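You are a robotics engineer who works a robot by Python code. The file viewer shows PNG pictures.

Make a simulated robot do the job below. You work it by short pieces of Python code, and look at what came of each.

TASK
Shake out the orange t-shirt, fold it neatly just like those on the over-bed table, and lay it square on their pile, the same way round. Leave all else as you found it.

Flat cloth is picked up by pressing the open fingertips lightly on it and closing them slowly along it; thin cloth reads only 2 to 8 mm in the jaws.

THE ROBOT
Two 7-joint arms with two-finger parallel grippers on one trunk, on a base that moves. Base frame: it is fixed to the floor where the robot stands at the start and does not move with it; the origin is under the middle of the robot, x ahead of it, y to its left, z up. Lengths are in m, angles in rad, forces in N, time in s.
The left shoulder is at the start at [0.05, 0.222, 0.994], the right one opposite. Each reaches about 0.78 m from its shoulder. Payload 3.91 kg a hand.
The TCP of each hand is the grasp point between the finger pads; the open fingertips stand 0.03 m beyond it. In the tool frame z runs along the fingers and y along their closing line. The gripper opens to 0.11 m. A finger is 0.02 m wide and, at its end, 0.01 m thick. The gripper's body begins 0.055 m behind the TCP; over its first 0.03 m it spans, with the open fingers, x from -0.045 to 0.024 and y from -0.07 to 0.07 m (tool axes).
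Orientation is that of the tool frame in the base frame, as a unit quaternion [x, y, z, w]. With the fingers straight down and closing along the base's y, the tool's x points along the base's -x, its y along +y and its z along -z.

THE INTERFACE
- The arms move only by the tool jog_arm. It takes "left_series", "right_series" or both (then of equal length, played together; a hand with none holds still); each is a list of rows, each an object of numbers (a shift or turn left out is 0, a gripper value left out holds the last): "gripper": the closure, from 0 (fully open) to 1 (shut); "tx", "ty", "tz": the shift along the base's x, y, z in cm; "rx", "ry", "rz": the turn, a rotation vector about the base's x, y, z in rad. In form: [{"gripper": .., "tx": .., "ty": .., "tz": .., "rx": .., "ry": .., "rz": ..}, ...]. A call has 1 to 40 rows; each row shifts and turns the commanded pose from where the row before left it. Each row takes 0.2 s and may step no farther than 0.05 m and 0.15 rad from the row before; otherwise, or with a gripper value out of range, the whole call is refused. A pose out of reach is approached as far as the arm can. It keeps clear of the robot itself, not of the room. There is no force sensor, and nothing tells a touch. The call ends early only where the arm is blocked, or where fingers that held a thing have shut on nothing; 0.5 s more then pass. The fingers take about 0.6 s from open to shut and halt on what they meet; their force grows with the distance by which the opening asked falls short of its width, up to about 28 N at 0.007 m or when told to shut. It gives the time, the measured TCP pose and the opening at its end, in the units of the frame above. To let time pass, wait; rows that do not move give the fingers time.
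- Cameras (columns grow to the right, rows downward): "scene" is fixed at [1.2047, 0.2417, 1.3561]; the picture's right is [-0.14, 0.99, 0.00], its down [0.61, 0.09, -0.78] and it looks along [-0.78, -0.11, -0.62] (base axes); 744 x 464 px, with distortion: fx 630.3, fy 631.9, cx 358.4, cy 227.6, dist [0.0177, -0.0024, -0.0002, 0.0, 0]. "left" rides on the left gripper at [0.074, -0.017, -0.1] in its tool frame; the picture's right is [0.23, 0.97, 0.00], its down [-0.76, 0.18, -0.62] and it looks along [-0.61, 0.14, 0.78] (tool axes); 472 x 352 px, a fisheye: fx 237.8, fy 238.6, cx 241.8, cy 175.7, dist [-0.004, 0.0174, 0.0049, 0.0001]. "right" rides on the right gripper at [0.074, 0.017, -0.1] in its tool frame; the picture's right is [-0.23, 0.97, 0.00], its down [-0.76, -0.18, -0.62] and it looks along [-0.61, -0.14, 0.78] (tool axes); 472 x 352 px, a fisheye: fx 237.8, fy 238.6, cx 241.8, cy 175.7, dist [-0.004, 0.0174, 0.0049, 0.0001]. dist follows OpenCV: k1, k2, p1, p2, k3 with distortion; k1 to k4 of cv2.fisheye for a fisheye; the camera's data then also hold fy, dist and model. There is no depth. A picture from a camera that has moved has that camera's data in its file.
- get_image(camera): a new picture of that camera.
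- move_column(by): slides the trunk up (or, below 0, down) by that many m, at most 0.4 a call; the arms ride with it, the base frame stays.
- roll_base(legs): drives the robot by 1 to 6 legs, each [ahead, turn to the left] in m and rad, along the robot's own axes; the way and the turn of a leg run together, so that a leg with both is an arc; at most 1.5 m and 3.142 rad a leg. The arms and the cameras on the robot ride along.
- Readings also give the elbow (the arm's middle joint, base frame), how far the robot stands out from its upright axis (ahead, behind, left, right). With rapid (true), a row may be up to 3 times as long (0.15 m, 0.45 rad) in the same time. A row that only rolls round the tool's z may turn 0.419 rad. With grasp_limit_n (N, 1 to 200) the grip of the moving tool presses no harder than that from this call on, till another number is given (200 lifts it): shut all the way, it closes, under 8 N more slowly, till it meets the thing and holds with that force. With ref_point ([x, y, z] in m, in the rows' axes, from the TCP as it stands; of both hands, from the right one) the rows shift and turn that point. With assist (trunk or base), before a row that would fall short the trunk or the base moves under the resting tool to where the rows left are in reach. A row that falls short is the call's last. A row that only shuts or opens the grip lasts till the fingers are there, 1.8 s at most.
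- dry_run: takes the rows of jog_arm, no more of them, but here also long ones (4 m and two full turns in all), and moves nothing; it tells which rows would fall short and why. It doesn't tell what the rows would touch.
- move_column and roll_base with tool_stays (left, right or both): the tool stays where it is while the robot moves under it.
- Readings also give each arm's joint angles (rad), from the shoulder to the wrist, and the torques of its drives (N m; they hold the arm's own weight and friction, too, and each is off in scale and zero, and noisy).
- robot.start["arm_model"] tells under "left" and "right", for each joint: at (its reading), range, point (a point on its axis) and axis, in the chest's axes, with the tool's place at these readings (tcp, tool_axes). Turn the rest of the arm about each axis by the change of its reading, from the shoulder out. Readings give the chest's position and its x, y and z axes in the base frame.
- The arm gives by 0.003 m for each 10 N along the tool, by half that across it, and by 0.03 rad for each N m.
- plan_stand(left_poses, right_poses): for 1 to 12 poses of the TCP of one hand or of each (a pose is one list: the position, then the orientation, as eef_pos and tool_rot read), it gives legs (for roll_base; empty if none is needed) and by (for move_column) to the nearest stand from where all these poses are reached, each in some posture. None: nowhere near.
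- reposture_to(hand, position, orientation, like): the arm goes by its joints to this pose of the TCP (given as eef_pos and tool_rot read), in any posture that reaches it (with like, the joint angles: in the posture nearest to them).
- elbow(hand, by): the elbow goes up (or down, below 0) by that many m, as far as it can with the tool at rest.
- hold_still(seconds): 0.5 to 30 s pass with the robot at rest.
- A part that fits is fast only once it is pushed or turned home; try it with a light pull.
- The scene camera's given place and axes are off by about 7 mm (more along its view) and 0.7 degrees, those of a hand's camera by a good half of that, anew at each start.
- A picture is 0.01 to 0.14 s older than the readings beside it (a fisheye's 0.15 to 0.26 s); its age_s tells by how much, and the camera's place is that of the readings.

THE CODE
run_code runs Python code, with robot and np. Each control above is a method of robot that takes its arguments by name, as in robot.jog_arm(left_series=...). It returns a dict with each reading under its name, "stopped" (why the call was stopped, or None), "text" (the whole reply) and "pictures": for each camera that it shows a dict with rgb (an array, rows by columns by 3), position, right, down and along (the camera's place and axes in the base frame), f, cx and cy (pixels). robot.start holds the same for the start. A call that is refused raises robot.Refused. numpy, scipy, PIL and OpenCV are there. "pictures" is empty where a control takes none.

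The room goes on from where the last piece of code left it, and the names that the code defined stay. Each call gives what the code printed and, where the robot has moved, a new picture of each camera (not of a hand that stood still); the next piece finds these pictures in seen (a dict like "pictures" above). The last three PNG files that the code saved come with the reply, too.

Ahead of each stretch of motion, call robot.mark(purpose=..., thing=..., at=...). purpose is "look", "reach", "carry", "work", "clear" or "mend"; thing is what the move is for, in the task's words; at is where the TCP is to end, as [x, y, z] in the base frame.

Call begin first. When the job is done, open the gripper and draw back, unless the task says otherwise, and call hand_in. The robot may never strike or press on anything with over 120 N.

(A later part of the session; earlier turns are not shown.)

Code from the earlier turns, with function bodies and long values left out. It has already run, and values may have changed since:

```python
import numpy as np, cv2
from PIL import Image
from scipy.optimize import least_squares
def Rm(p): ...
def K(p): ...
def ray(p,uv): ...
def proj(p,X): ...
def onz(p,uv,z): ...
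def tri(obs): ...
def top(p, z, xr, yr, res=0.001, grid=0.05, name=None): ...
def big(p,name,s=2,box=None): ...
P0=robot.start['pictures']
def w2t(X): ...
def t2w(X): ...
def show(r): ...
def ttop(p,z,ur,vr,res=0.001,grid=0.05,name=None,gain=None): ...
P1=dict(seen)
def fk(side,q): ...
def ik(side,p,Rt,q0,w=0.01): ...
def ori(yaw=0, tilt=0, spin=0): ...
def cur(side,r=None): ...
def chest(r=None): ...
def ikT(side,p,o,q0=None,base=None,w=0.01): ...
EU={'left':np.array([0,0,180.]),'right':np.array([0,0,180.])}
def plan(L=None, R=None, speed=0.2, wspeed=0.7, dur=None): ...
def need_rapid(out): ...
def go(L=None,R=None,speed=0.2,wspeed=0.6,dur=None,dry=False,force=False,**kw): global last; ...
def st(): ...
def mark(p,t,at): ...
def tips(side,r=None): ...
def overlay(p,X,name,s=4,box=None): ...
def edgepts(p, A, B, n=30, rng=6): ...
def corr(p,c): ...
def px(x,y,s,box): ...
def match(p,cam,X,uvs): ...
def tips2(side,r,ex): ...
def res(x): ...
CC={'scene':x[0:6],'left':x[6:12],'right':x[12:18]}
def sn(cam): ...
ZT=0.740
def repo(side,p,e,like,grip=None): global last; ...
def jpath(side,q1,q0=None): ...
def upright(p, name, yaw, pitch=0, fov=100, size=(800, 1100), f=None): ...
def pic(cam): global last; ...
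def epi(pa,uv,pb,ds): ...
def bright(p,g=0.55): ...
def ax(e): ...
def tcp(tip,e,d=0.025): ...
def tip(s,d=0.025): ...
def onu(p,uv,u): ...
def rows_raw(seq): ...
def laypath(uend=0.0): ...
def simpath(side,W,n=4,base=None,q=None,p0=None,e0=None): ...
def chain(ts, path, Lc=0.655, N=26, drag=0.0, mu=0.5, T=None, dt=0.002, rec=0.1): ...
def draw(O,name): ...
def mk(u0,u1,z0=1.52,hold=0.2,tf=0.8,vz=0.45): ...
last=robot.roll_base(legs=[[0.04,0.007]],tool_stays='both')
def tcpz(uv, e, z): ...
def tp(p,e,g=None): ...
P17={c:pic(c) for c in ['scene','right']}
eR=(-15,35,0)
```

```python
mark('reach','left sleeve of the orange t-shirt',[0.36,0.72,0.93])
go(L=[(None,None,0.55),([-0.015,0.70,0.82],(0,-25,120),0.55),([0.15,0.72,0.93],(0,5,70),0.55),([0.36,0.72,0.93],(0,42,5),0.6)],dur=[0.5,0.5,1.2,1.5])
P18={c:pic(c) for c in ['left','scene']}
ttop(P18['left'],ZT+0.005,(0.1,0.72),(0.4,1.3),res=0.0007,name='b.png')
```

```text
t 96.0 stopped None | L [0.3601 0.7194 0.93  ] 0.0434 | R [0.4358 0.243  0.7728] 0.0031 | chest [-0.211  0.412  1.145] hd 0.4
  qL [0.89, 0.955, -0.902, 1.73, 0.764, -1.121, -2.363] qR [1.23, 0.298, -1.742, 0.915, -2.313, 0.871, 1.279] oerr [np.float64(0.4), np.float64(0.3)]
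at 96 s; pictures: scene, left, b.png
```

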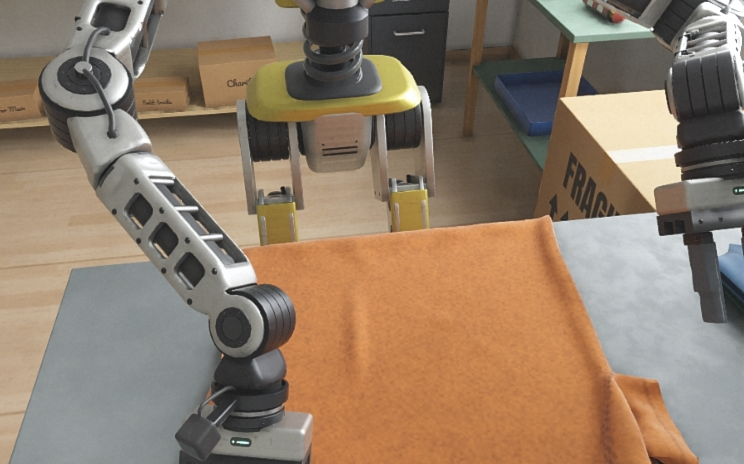

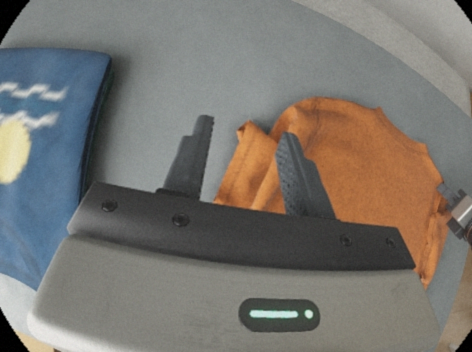

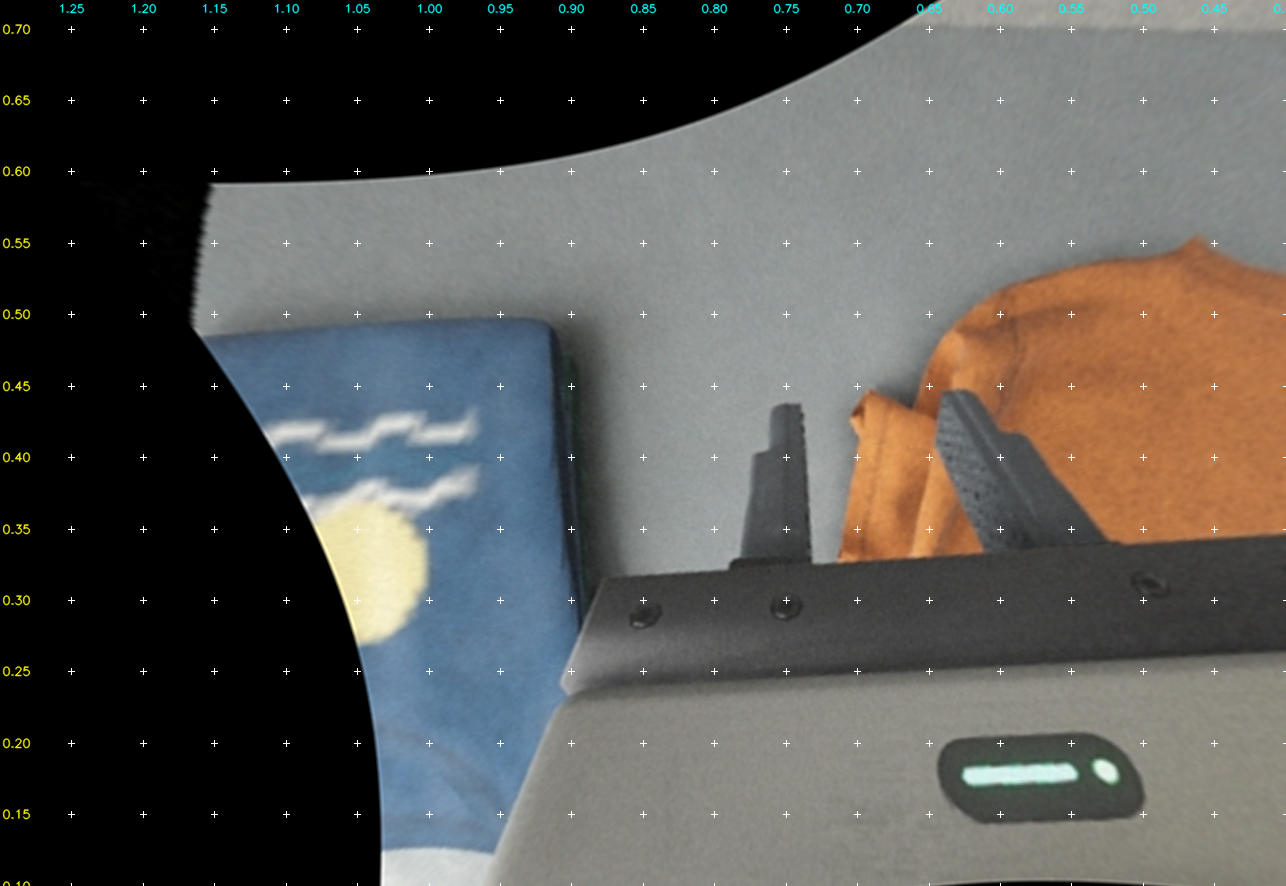

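```python
A_=corr(P1['left'],CC['left']); B_=P18['left']; C_=corr(P0['left'],CC['left'])
def ncc(a,b):
    a=a-a.mean();b=b-b.mean(); return (a*b).sum()/np.sqrt((a*a).sum()*(b*b).sum())
for z in np.arange(0.745,0.80,0.005):
    a=ttop(A_,z,(0.35,0.46),(0.93,1.02),grid=0)[...,0].astype(np.float32); b=ttop(B_,z,(0.33,0.48),(0.91,1.04),grid=0)[...,0].astype(np.float32)
    m=cv2.matchTemplate(b,a,cv2.TM_CCOEFF_NORMED); i=np.unravel_index(m.argmax(),m.shape); print(round(z,3),np.array(i)-20,round(float(m.max()),2))
X,e=tri([(corr(P1['scene'],CC['scene']),px(400,138,10,(690,230))),(A_,px(492,140,7,(250,70)))]); print('collar pt',w2t(X),e)
X,e=tri([(corr(P1['scene'],CC['scene']),px(222,290,10,(690,230))),(A_,px(300,215,7,(250,70)))]); print('corner',w2t(X),e)
a=ttop(A_,0.765,(0.08,0.54),(0.83,1.23),res=0.0007); b=ttop(C_,0.765,(0.08,0.54),(0.83,1.23),res=0.0007)
Image.fromarray(np.hstack([a,b])).save('a.png')
big(P18['left'],'c.png',7,(190,85,330,225))
big(bright(P18['left']),'b.png',5,(20,30,160,230))
```

```text
0.745 [ 11 -11] 0.96
0.75 [  8 -10] 0.97
0.755 [ 5 -8] 0.97
0.76 [ 2 -7] 0.97
0.765 [-1 -5] 0.97
0.77 [-4 -4] 0.98
0.775 [-7 -2] 0.98
0.78 [-10  -1] 0.98
0.785 [-13   1] 0.97
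0.79 [-16   3] 0.97
0.795 [-19   5] 0.96
0.8 [-20   5] 0.9
collar pt [0.12862046 0.93461078 0.76151145] [array([-2.7,  0.3]), array([1., 1.])]
corner [0.16746662 0.87723886 0.77451843] [array([-2.9,  0.2]), array([1.1, 1.1])]
at 96 s; pictures: a.png, c.png, b.png
```

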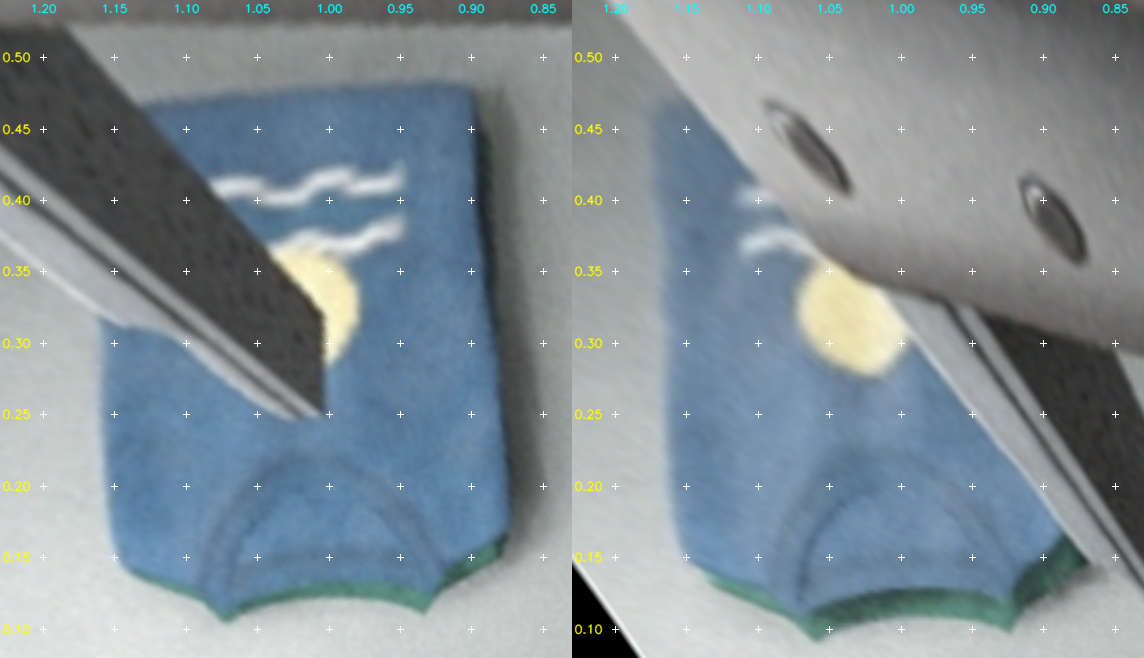

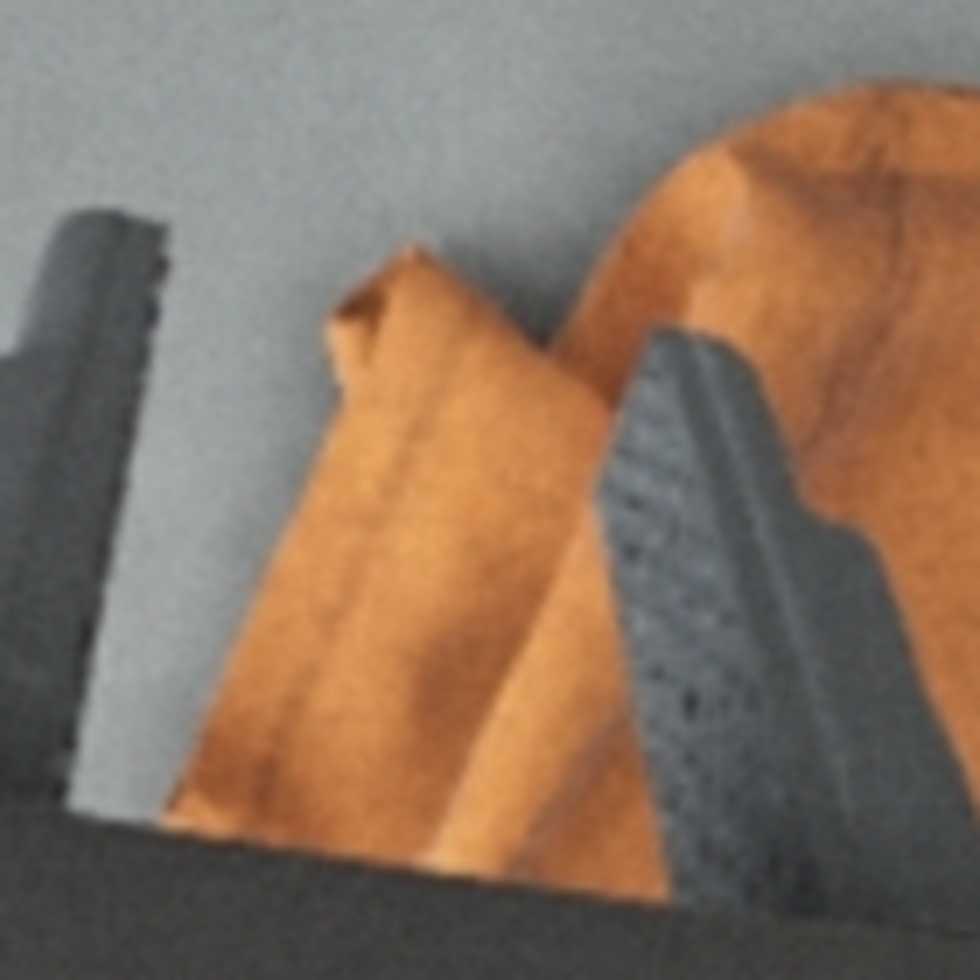

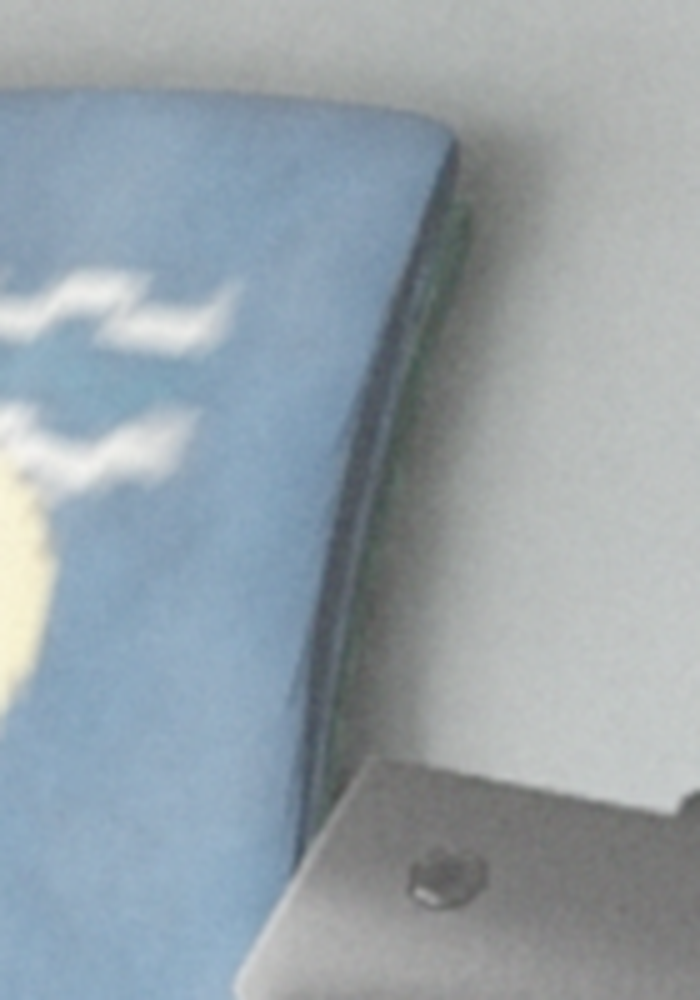

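```python
def wrist_d(side,tipp,e,base):
    w=np.array(tipp)-0.22*ax(e); sh=np.array([base[0]+0.05,base[1]+(0.222 if side=='left' else -0.222),base[3]]); return round(np.linalg.norm(w-sh),3)
cases=[('left',(0.43,0.688,0.742),(0,12,90)),('left',(0.474,0.787,0.75),(10,30,80)),('left',(0.474,0.325,0.76),(-25,50,90)),('right',(0.56,0.245,0.75),(-6,48,0)),
 ('right',(0.015,0.645,0.742),(90,35,0)),('right',(0.015,0.465,0.755),(90,45,0)),('right',(0.475,0.515,0.76),(25,50,0)),('left',(0.015,0.195,0.742),(-90,35,0)),('left',(0.585,0.53,0.745),(-5,50,0)),('left',(0.015,0.53,0.76),(0,0,0))]
for base in [(-0.21,0.412,0,1.0),(-0.21,0.412,0,1.05),(-0.19,0.412,0,1.0),(-0.19,0.412,0,1.05)]:
    print(base,[wrist_d(s,p,e,base) for s,p,e in cases])
print(tri([(P18['left'],px(410,248,7,(190,85))),(P17['right'],proj(P17['right'],t2w([0.447,0.713,ZT+0.005]))[0])]))
X,e=tri([(P18['left'],px(410,248,7,(190,85))),(P17['right'],proj(P17['right'],t2w([0.447,0.713,ZT+0.005]))[0])]); print(w2t(X))
ttop(P18['left'],ZT+0.012,(0.32,0.55),(0.58,0.76),res=0.0003,grid=0.02,name='b.png')
```

```text
(-0.21, 0.412, 0, 1.0) [np.float64(0.549), np.float64(0.546), np.float64(0.546), np.float64(0.571), np.float64(0.381), np.float64(0.23), np.float64(0.554), np.float64(0.367), np.float64(0.595), np.float64(0.205)]
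(-0.21, 0.412, 0, 1.05) [np.float64(0.555), np.float64(0.553), np.float64(0.557), np.float64(0.582), np.float64(0.394), np.float64(0.254), np.float64(0.565), np.float64(0.381), np.float64(0.606), np.float64(0.215)]
(-0.19, 0.412, 0, 1.0) [np.float64(0.529), np.float64(0.526), np.float64(0.528), np.float64(0.552), np.float64(0.372), np.float64(0.215), np.float64(0.536), np.float64(0.358), np.float64(0.576), np.float64(0.188)]
(-0.19, 0.412, 0, 1.05) [np.float64(0.535), np.float64(0.534), np.float64(0.54), np.float64(0.563), np.float64(0.385), np.float64(0.24), np.float64(0.548), np.float64(0.372), np.float64(0.587), np.float64(0.199)]
(array([0.80362298, 0.53121597, 0.75971219]), [array([ 0.1, -0.3]), array([0. , 0.2])])
[0.44213008 0.69549968 0.75971219]
at 96 s; pictures: b.png
```

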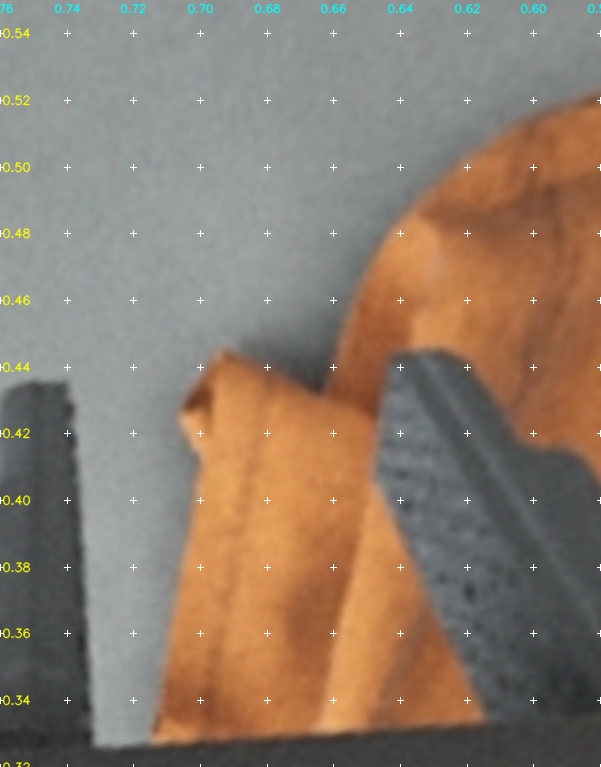

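```python
def tcpw(uv,e,z,w):
    # as tcpz, but for the lowest corner of fingers that are open by w
    o=ori(*e); p=tcpz(uv,e,z); p[2]+=(w/2+0.01)*abs(o.apply([0,1,0.])[2]); return p
eL=(-8,9,90)
mark('reach','left sleeve of the orange t-shirt',tcpw((0.429,0.692),eL,0.742,0.03))
last=robot.move_column(by=-0.115,tool_stays='right'); st()
go(L=[(tcpw((0.42,0.697),(-6,15,75),0.785,0.045),(-6,15,75),0.58),(tcpw((0.429,0.692),eL,0.7415,0.035),eL,0.58)],dur=[1.4,0.9])
print('cmd',tcpw((0.429,0.692),eL,0.7415,0.035))
big(pic('left'),'a.png',2)
```

```text
t 98.2 stopped None | L [0.3601 0.7198 0.8149] 0.0434 | R [0.4356 0.2431 0.7728] 0.0031 | chest [-0.211  0.412  1.031] hd 0.4
  qL [0.899, 0.96, -0.915, 1.728, 0.768, -1.114, -2.356] qR [1.436, 0.422, -1.698, 1.187, -2.204, 1.091, 1.246] oerr [np.float64(0.3), np.float64(0.3)]
t 100.9 stopped None | L [0.4235 0.6923 0.7781] 0.0462 | R [0.4355 0.2429 0.7728] 0.0031 | chest [-0.212  0.412  1.031] hd 0.4
  qL [1.213, 0.368, -0.812, 0.709, 0.88, -1.524, -1.546] qR [1.435, 0.422, -1.698, 1.185, -2.204, 1.089, 1.246] oerr [np.float64(0.3), np.float64(0.3)]
cmd [0.42435264 0.69265314 0.7754326 ]
at 101 s; pictures: scene, left, a.png
```

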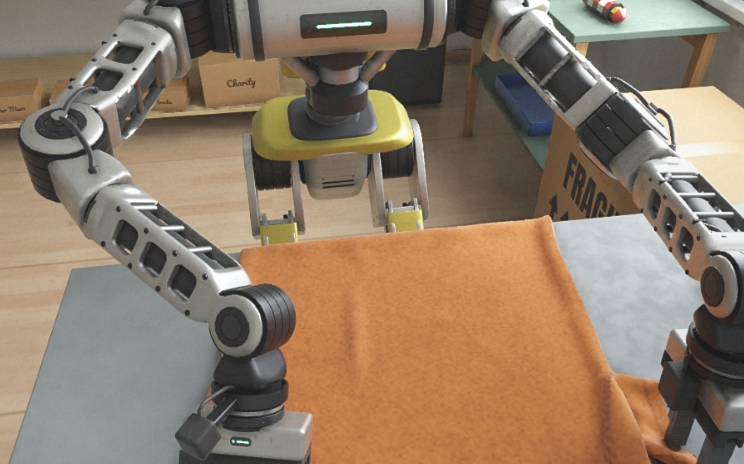

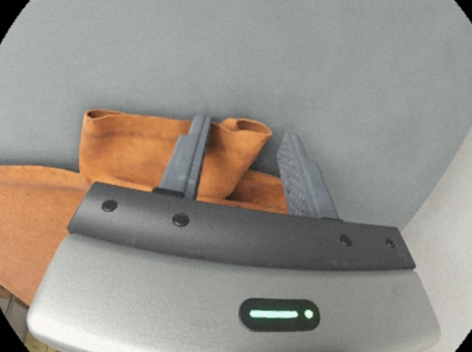

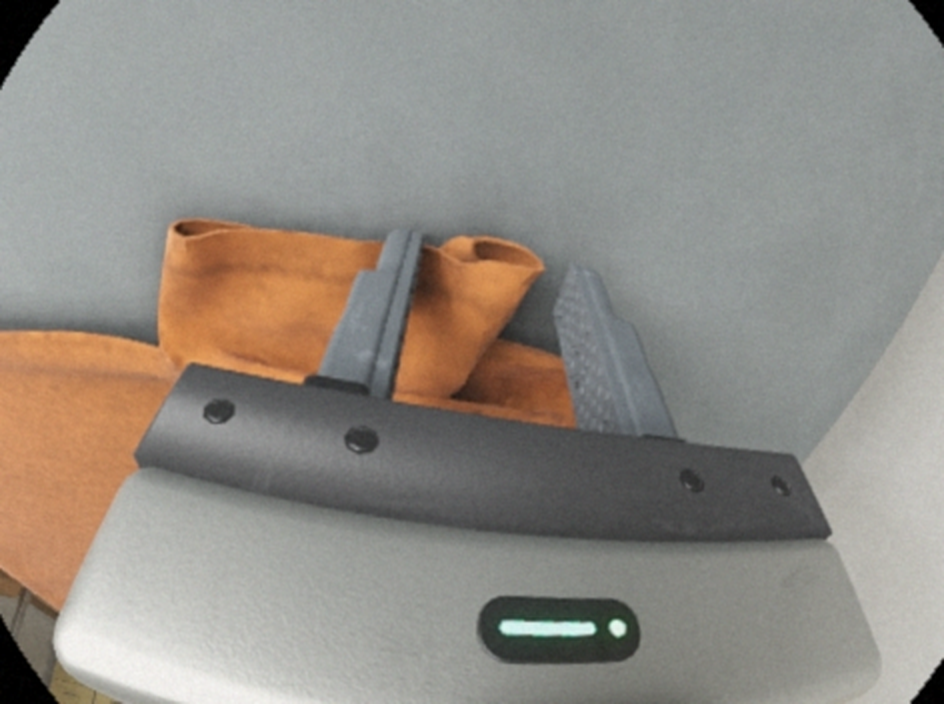

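```python
go(L=[(cur('left')[0]-[0,0,0.001],None,1.0),(None,None,1.0)],dur=[0.9,0.3])
if 0.002<last['left_width']<0.01:
    def tq(p,e,g=None): return (tcp(p,e,0.03),e,g)
    Lw=[tq([0.429,0.735,0.762],(-8,12,90)),tq([0.43,0.764,0.762],(-5,16,90)),tq([0.462,0.775,0.76],(0,24,90))]
    Rw=[tq([0.452,0.238,0.754],(-15,36,0)),tq([0.46,0.24,0.76],(-14,38,0)),tq([0.565,0.258,0.762],(0,52,0))]
    mark('work','orange t-shirt: pull the sleeve out and the shirt square',Rw[-1][0])
    go(L=Lw,R=Rw,dur=[0.8,0.6,2.0])
P19={c:pic(c) for c in ['left','scene','right']}
ttop(P19['scene'],ZT+0.005,(-0.1,0.45),(0.0,0.9),res=0.0008,name='a.png')
```

```text
t 102.2 stopped None | L [0.4239 0.6924 0.7757] 0.005 | R [0.4356 0.2429 0.7728] 0.0031 | chest [-0.212  0.412  1.031] hd 0.4
  qL [1.216, 0.363, -0.815, 0.695, 0.876, -1.52, -1.552] qR [1.435, 0.422, -1.698, 1.185, -2.204, 1.089, 1.246] oerr [np.float64(0.2), np.float64(0.3)]
t 106.1 stopped None | L [0.4498 0.7743 0.7861] 0.0045 | R [0.5408 0.2576 0.7781] 0.0031 | chest [-0.211  0.412  1.031] hd 0.4
  qL [1.143, 0.522, -0.723, 0.782, 0.841, -1.285, -1.52] qR [1.36, 0.171, -1.681, 0.59, -2.253, 0.564, 0.878] oerr [np.float64(0.4), np.float64(0.5)]
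at 107 s; pictures: scene, right, left, a.png
```

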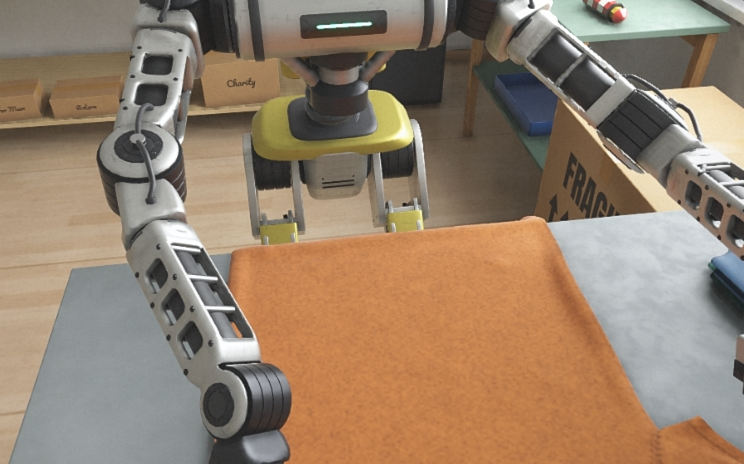

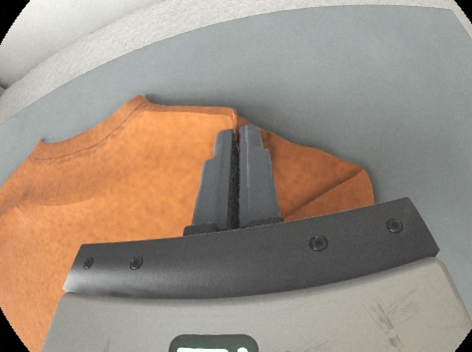

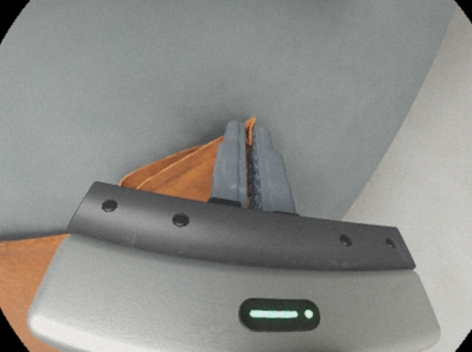

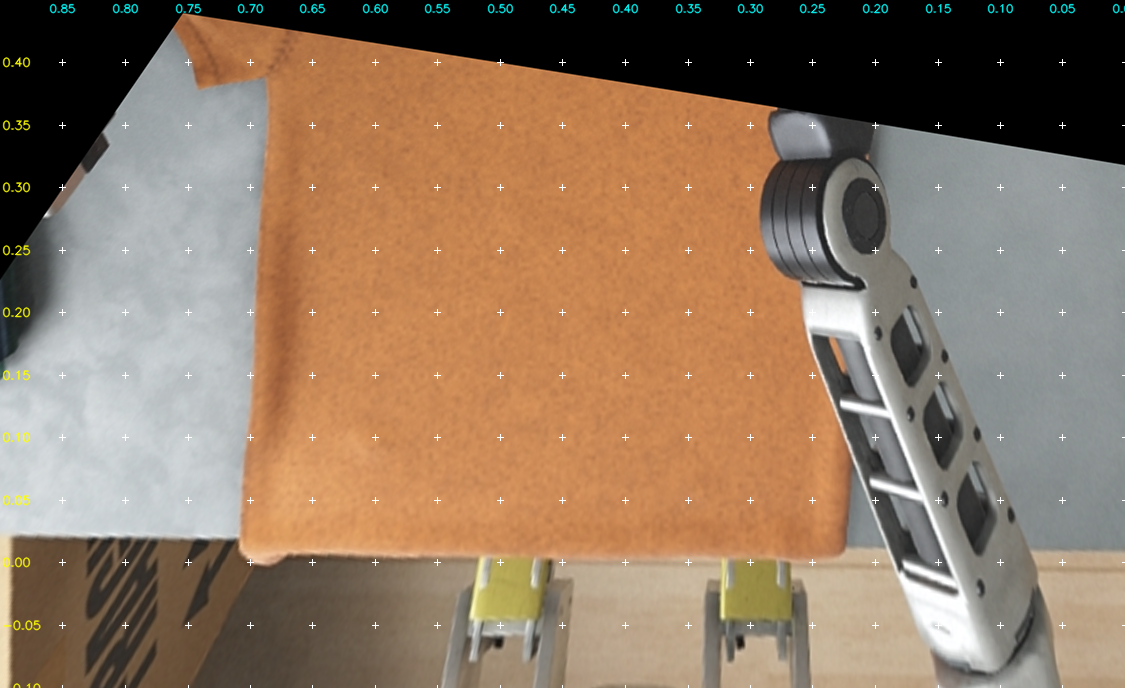

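```python
def raw(cam): return robot.get_image(camera=cam)['pictures'][cam]
def res2(x):
    return np.r_[res(x),(x[18]-0.740)/0.0003]
s=least_squares(res2,np.r_[CC['scene'],CC['left'],CC['right'],0.74,0,0,0,0.7],loss='soft_l1',x_scale=0.003); x=s.x
print(x[:18].reshape(3,6).round(4),x[18:].round(4),s.cost)
CC={'scene':x[0:6],'left':x[6:12],'right':x[12:18]}
P19={c:pic(c) for c in ['left','scene','right']}
ttop(P19['scene'],ZT+0.003,(-0.1,0.45),(0.0,0.9),res=0.0008,name='a.png')
ttop(P19['right'],ZT+0.004,(0.35,0.72),(0.05,0.85),res=0.0007,name='b.png')
ttop(P19['left'],ZT+0.004,(-0.05,0.6),(0.55,0.95),res=0.0008,name='c.png')
```

```text
[[-0.0012  0.0065  0.0048 -0.0075 -0.0034 -0.0117]
 [-0.0018  0.0029 -0.0021  0.0008  0.0012 -0.0039]
 [ 0.0025 -0.0022 -0.0008  0.0122  0.0035 -0.0057]] [ 0.7396 -0.0045 -0.003  -0.0147  0.6985] 19.81327546376376
at 107 s; pictures: a.png, b.png, c.png
```

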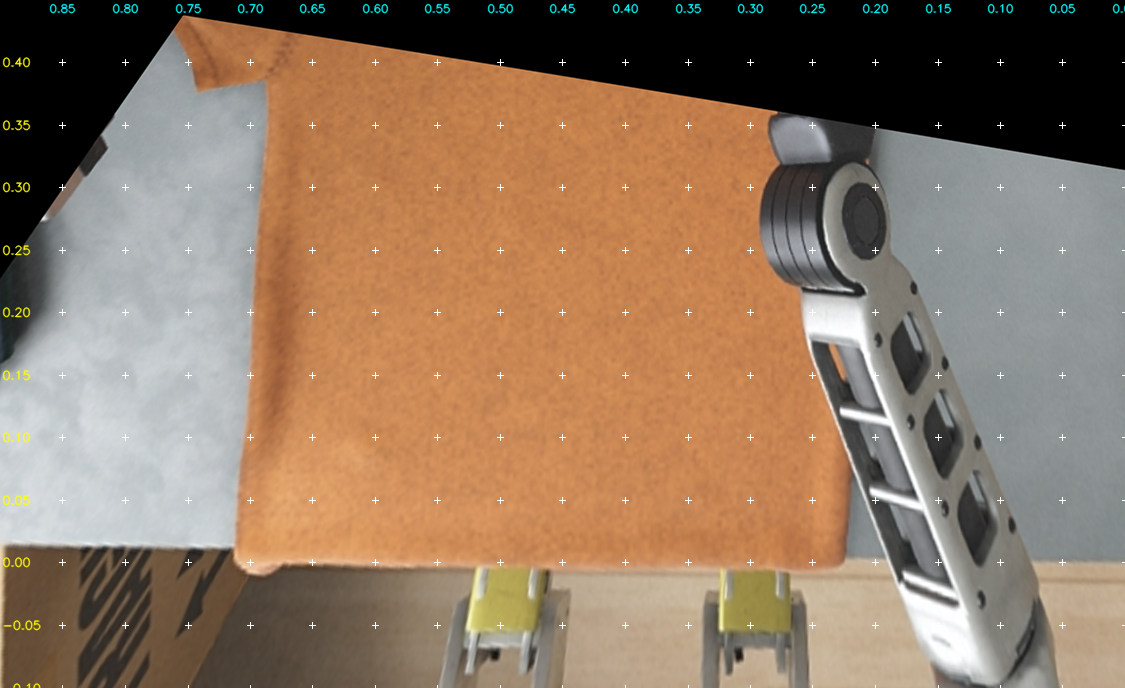

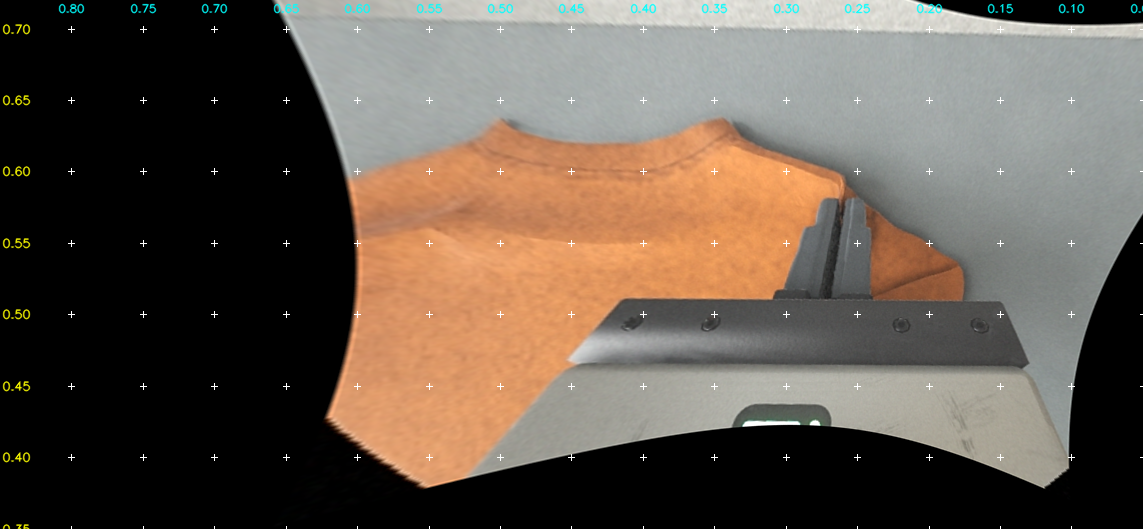

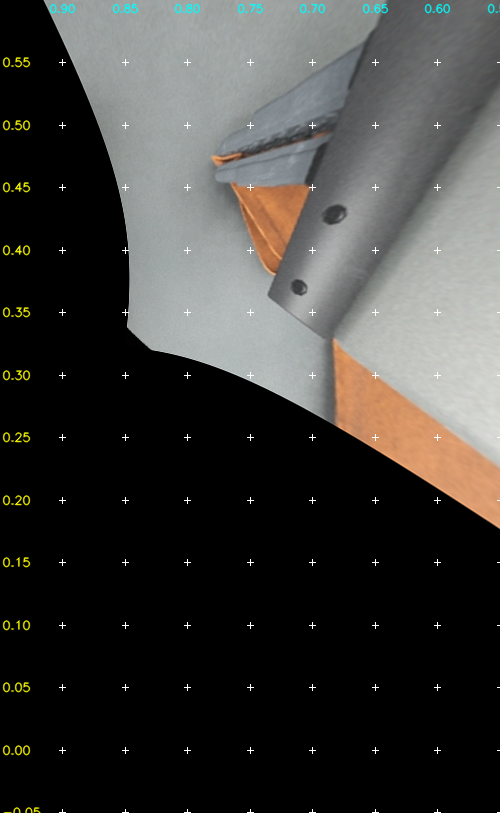

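```python
eR=(8,50,0)
mark('work','orange t-shirt: pull the shirt square',tcpz((0.564,0.289),eR,0.743))
ok=go(L=[tq([0.466,0.804,0.76],(3,24,90)),tq([0.467,0.806,0.757],(3,24,90))],R=[tq([0.565,0.287,0.76],(8,52,0)),(tcpz((0.564,0.289),eR,0.7425),eR)],dur=[1.0,0.5])
if ok:
    mark('clear','right shoulder of the orange t-shirt',[0.45,0.29,0.9])
    go(R=[(None,None,0.66),(tcpz((0.555,0.289),eR,0.775),eR,0.64),([0.42,0.33,0.93],(12,45,0),0.64)],dur=[0.8,0.5,1.0])
P20={c:pic(c) for c in ['left','scene','right']}
ttop(P20['scene'],ZT+0.003,(-0.1,0.45),(0.0,0.9),res=0.0008,name='a.png')
ttop(P20['right'],ZT+0.004,(0.25,0.72),(0.05,0.9),res=0.0007,name='b.png')
```

```text
t 108.6 stopped None | L [0.4553 0.8059 0.7847] 0.0045 | R [0.542  0.2859 0.7715] 0.0031 | chest [-0.211  0.412  1.031] hd 0.3
  qL [1.203, 0.501, -0.709, 0.604, 0.845, -1.237, -1.593] qR [1.335, 0.086, -1.597, 0.433, -1.974, 0.506, 0.449] oerr [np.float64(0.3), np.float64(0.3)]
t 111.6 stopped None | L [0.4555 0.8058 0.7846] 0.0045 | R [0.4195 0.3293 0.9278] 0.04 | chest [-0.211  0.412  1.03 ] hd 0.4
  qL [1.203, 0.501, -0.709, 0.607, 0.845, -1.239, -1.592] qR [1.681, 0.471, -1.628, 1.457, -2.087, 1.051, 0.949] oerr [np.float64(0.3), np.float64(0.3)]
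at 112 s; pictures: scene, right, left, a.png, b.png
```

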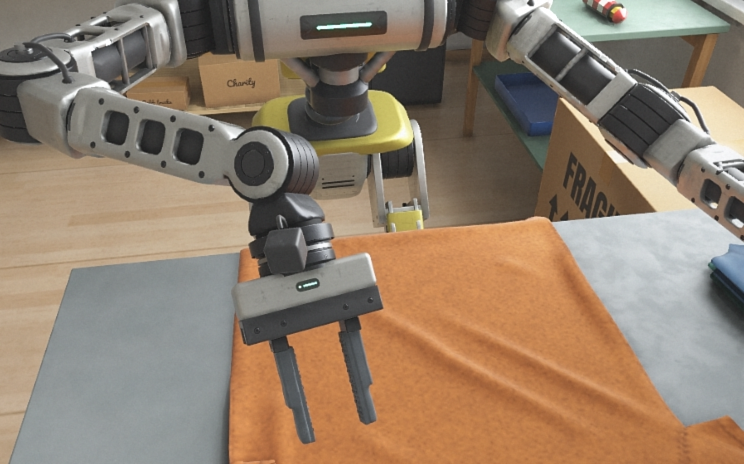

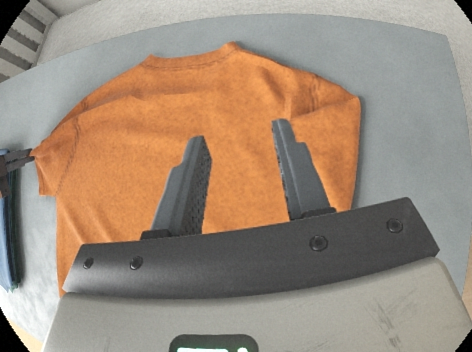

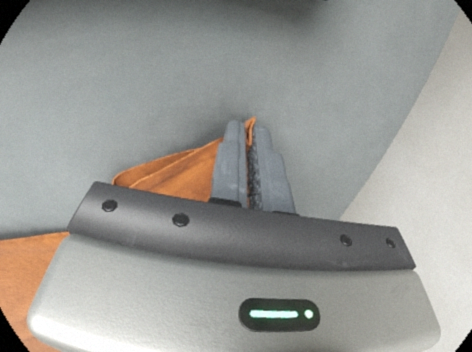

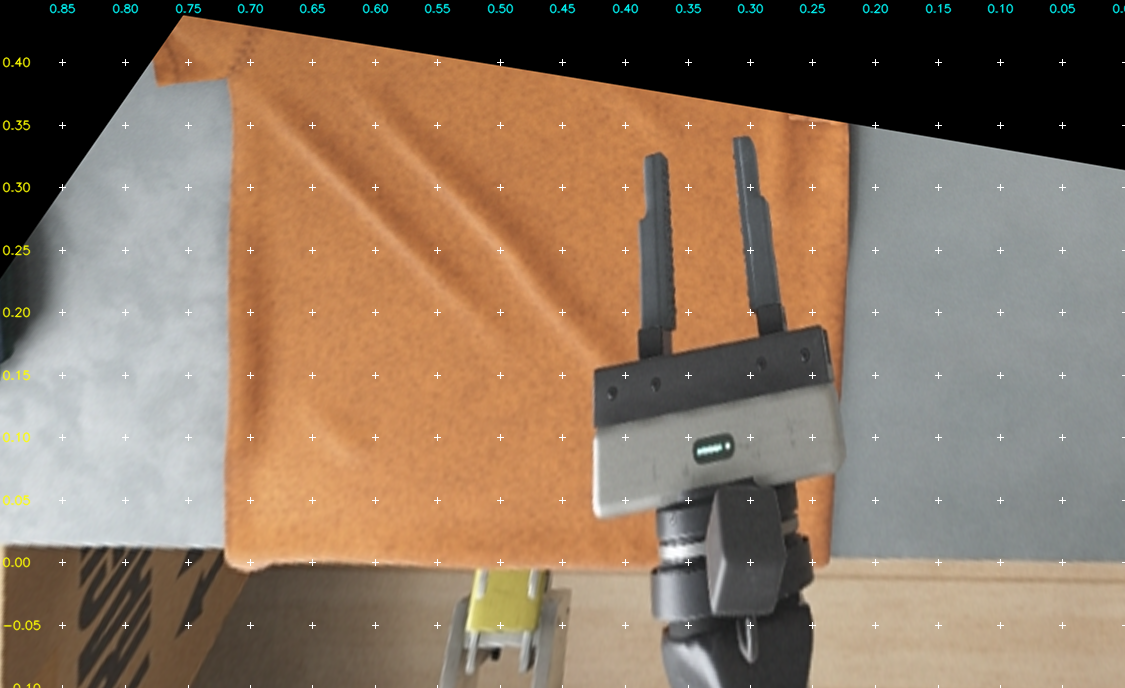

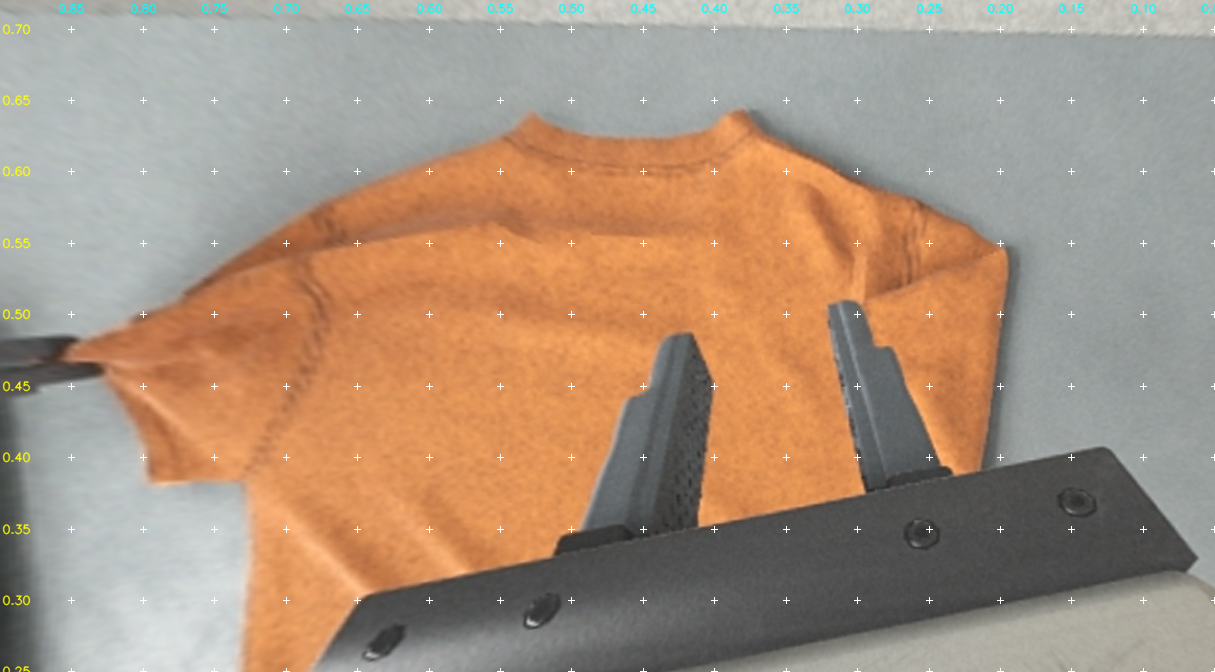

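```python
mark('reach','left hem corner of the orange t-shirt',tcpz((0.035,0.705),(90,30,0),0.742))
ok=go(L=[tq([0.467,0.806,0.759],(8,35,90))],R=[([0.12,0.50,0.82],(65,35,0),0.64)],dur=[2.0])
if ok:
    last=robot.move_column(by=0.09,tool_stays='left'); st()
    go(R=[(tcpz((0.04,0.69),(90,32,0),0.80),(90,32,0),0.62)],dur=[1.4])
P21={c:pic(c) for c in ['left','scene','right']}
ttop(P21['right'],ZT+0.004,(-0.15,0.25),(0.5,0.85),res=0.0005,name='b.png')
```

```text
t 114.3 stopped None | L [0.45   0.8038 0.7833] 0.0045 | R [0.1196 0.5    0.8198] 0.04 | chest [-0.211  0.412  1.03 ] hd 0.4
  qL [1.014, 0.644, -0.712, 0.988, 0.778, -1.11, -1.297] qR [1.555, 0.3, -1.756, 2.126, -2.145, 0.977, 0.876] oerr [np.float64(0.3), np.float64(0.2)]
t 116.2 stopped None | L [0.4497 0.8035 0.7826] 0.0045 | R [0.1198 0.5002 0.9096] 0.04 | chest [-0.211  0.412  1.12 ] hd 0.4
  qL [0.93, 0.552, -0.726, 0.78, 0.763, -0.883, -1.361] qR [1.548, 0.302, -1.751, 2.124, -2.147, 0.983, 0.873] oerr [np.float64(0.2), np.float64(0.2)]
t 118.1 stopped None | L [0.4497 0.8038 0.7834] 0.0045 | R [0.0406 0.6746 0.8311] 0.04 | chest [-0.211  0.412  1.12 ] hd 0.4
  qL [0.93, 0.553, -0.728, 0.78, 0.763, -0.883, -1.36] qR [1.377, -0.319, -1.857, 1.522, -1.977, 0.819, 0.433] oerr [np.float64(0.3), np.float64(0.1)]
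at 118 s; pictures: scene, right, left, b.png
```

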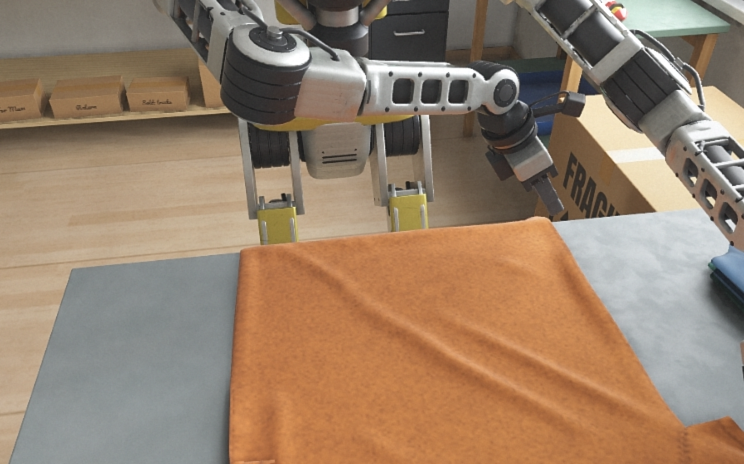

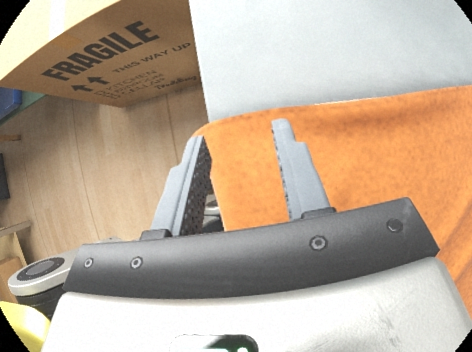

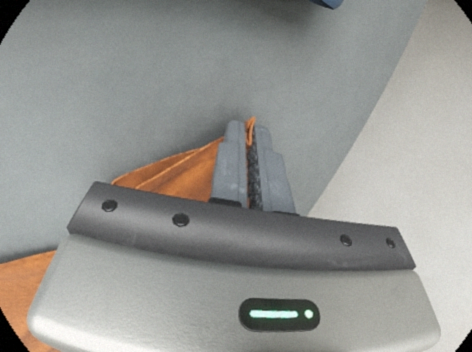

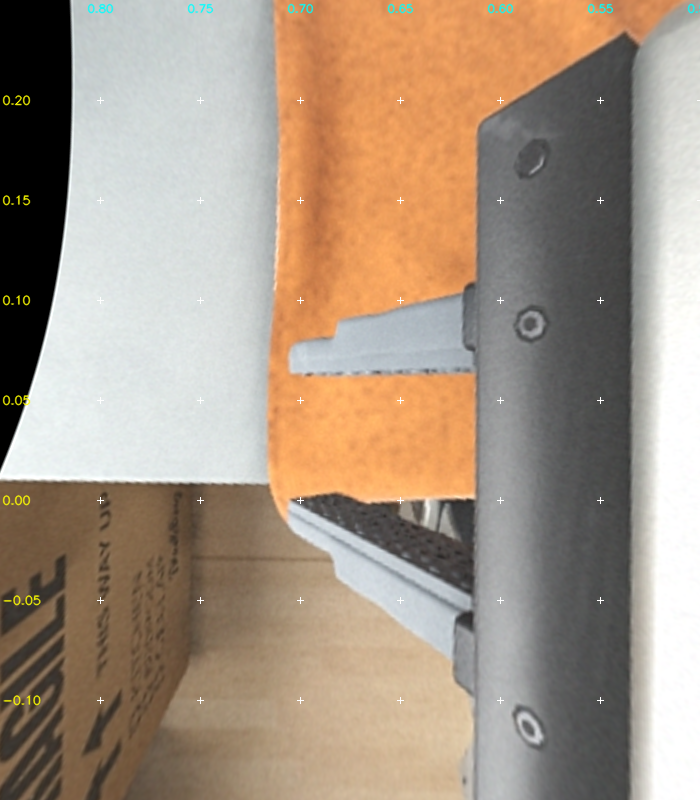

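```python
eR=(90,36,0)
ok=go(R=[(tcpz((0.037,0.706),eR,0.765),eR,0.69),(tcpz((0.037,0.708),eR,0.7402),eR,0.69)],dur=[0.6,0.6])
print('cmd',tcpz((0.037,0.708),eR,0.7402))
if ok:
    big(pic('right'),'a.png',2)
    go(R=[(None,None,1.0),(None,None,1.0)],dur=[0.9,0.3])
```

```text
t 119.8 stopped None | L [0.4497 0.8036 0.7833] 0.0045 | R [0.0364 0.6903 0.7726] 0.033 | chest [-0.211  0.412  1.12 ] hd 0.4
  qL [0.93, 0.553, -0.726, 0.78, 0.763, -0.883, -1.36] qR [1.18, -0.339, -1.925, 1.382, -2.142, 0.703, 0.391] oerr [np.float64(0.3), np.float64(0.4)]
cmd [0.037      0.69036644 0.77034836]
t 121.8 stopped None | L [0.4497 0.8037 0.7836] 0.0045 | R [0.037  0.6902 0.7727] 0.0031 | chest [-0.211  0.412  1.12 ] hd 0.3
  qL [0.93, 0.553, -0.726, 0.78, 0.763, -0.885, -1.36] qR [1.178, -0.335, -1.922, 1.382, -2.142, 0.702, 0.393] oerr [np.float64(0.3), np.float64(0.3)]
at 122 s; pictures: scene, right, a.png
```

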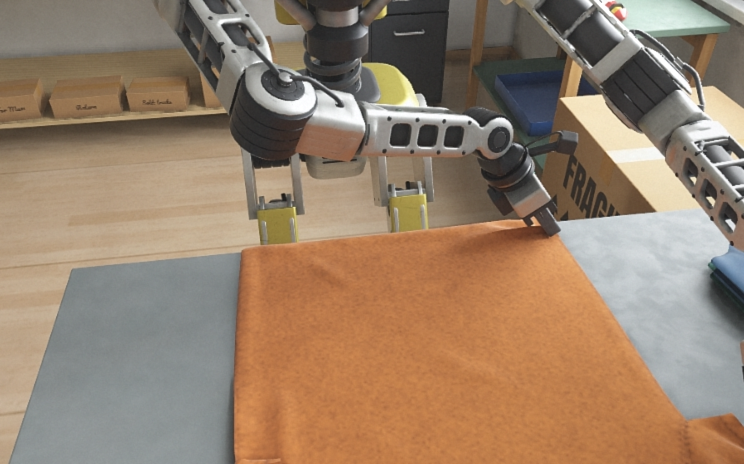

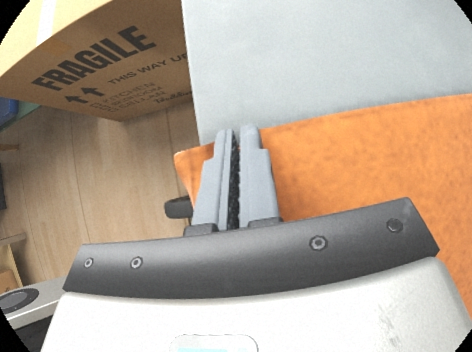

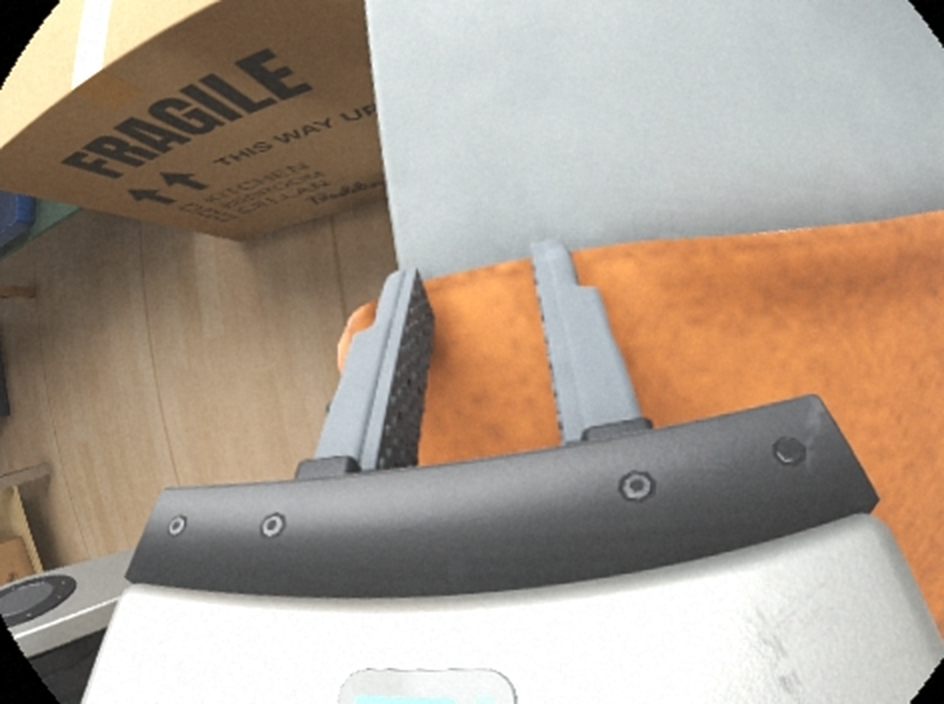

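```python
def arc(p0,p1,h,e0,e1,ks=(0.17,0.33,0.5,0.67,0.83,1.0)):
    W=[]; p0=np.array(p0,float); p1=np.array(p1,float)
    for k in ks:
        s=(1-np.cos(np.pi*k))/2; p=p0+(p1-p0)*s; p[2]+=h*np.sin(np.pi*k)
        e=np.array(e0,float)+(np.array(e1,float)-np.array(e0,float))*s; W.append(tq(p,e))
    return W
pL,pR=tip('left',0.03),tip('right',0.03); print(pL,pR)
Lw=arc(pL,[0.455,0.408,0.768],0.135,EU['left'],(-15,36,100))
Rw=arc(pR,[0.034,0.548,0.768],0.052,EU['right'],(90,42,0))
mark('work','orange t-shirt: fold its left side onto the back',Lw[-1][0])
go(L=Lw,R=Rw,dur=[0.7,0.6,0.6,0.6,0.6,0.7])
P22={c:pic(c) for c in ['left','scene','right']}
ttop(P22['scene'],ZT+0.005,(-0.1,0.45),(0.1,0.8),res=0.0007,name='a.png')
```

```text
[0.46672831 0.80601834 0.75900623] [0.03693451 0.70791225 0.74850128]
t 126.3 stopped None | L [0.4379 0.4125 0.7916] 0.0045 | R [0.0334 0.5279 0.7883] 0.0031 | chest [-0.211  0.412  1.12 ] hd 0.4
  qL [0.993, -0.045, -0.955, 0.789, 0.452, -0.969, -0.909] qR [1.194, 0.255, -1.946, 2.028, -2.487, 0.684, 0.555] oerr [np.float64(0.3), np.float64(0.7)]
at 126 s; pictures: scene, right, left, a.png
```

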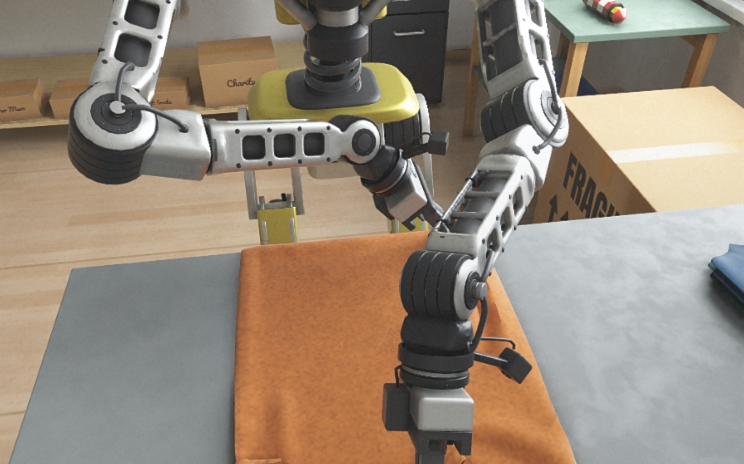

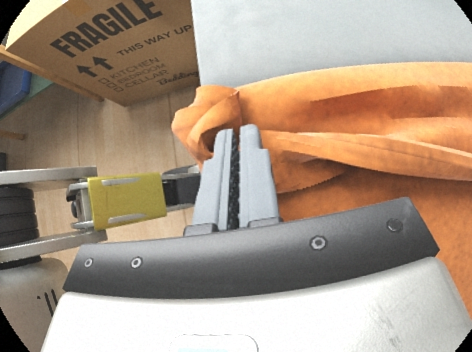

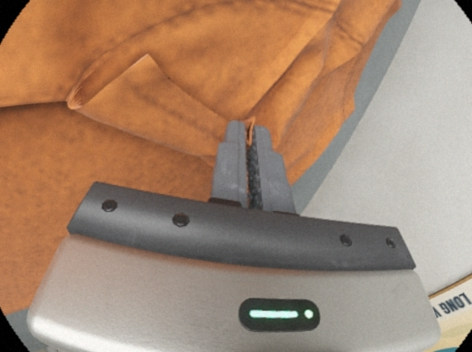

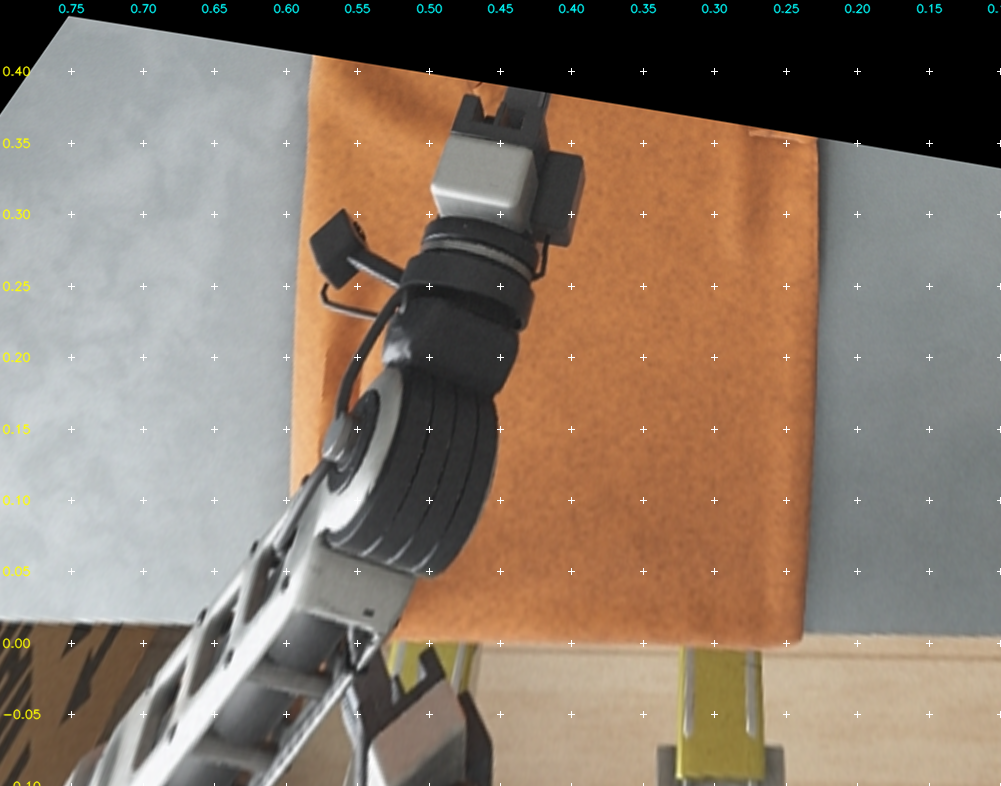

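```python
big(P22['right'],'a.png',4,(130,40,430,230))
ttop(P22['left'],ZT+0.01,(0.15,0.68),(0.3,0.7),res=0.0006,name='b.png')
ttop(P22['right'],ZT+0.01,(-0.08,0.3),(0.45,0.7),res=0.0004,grid=0.02,name='c.png')
```

```text
at 126 s; pictures: a.png, b.png, c.png
```

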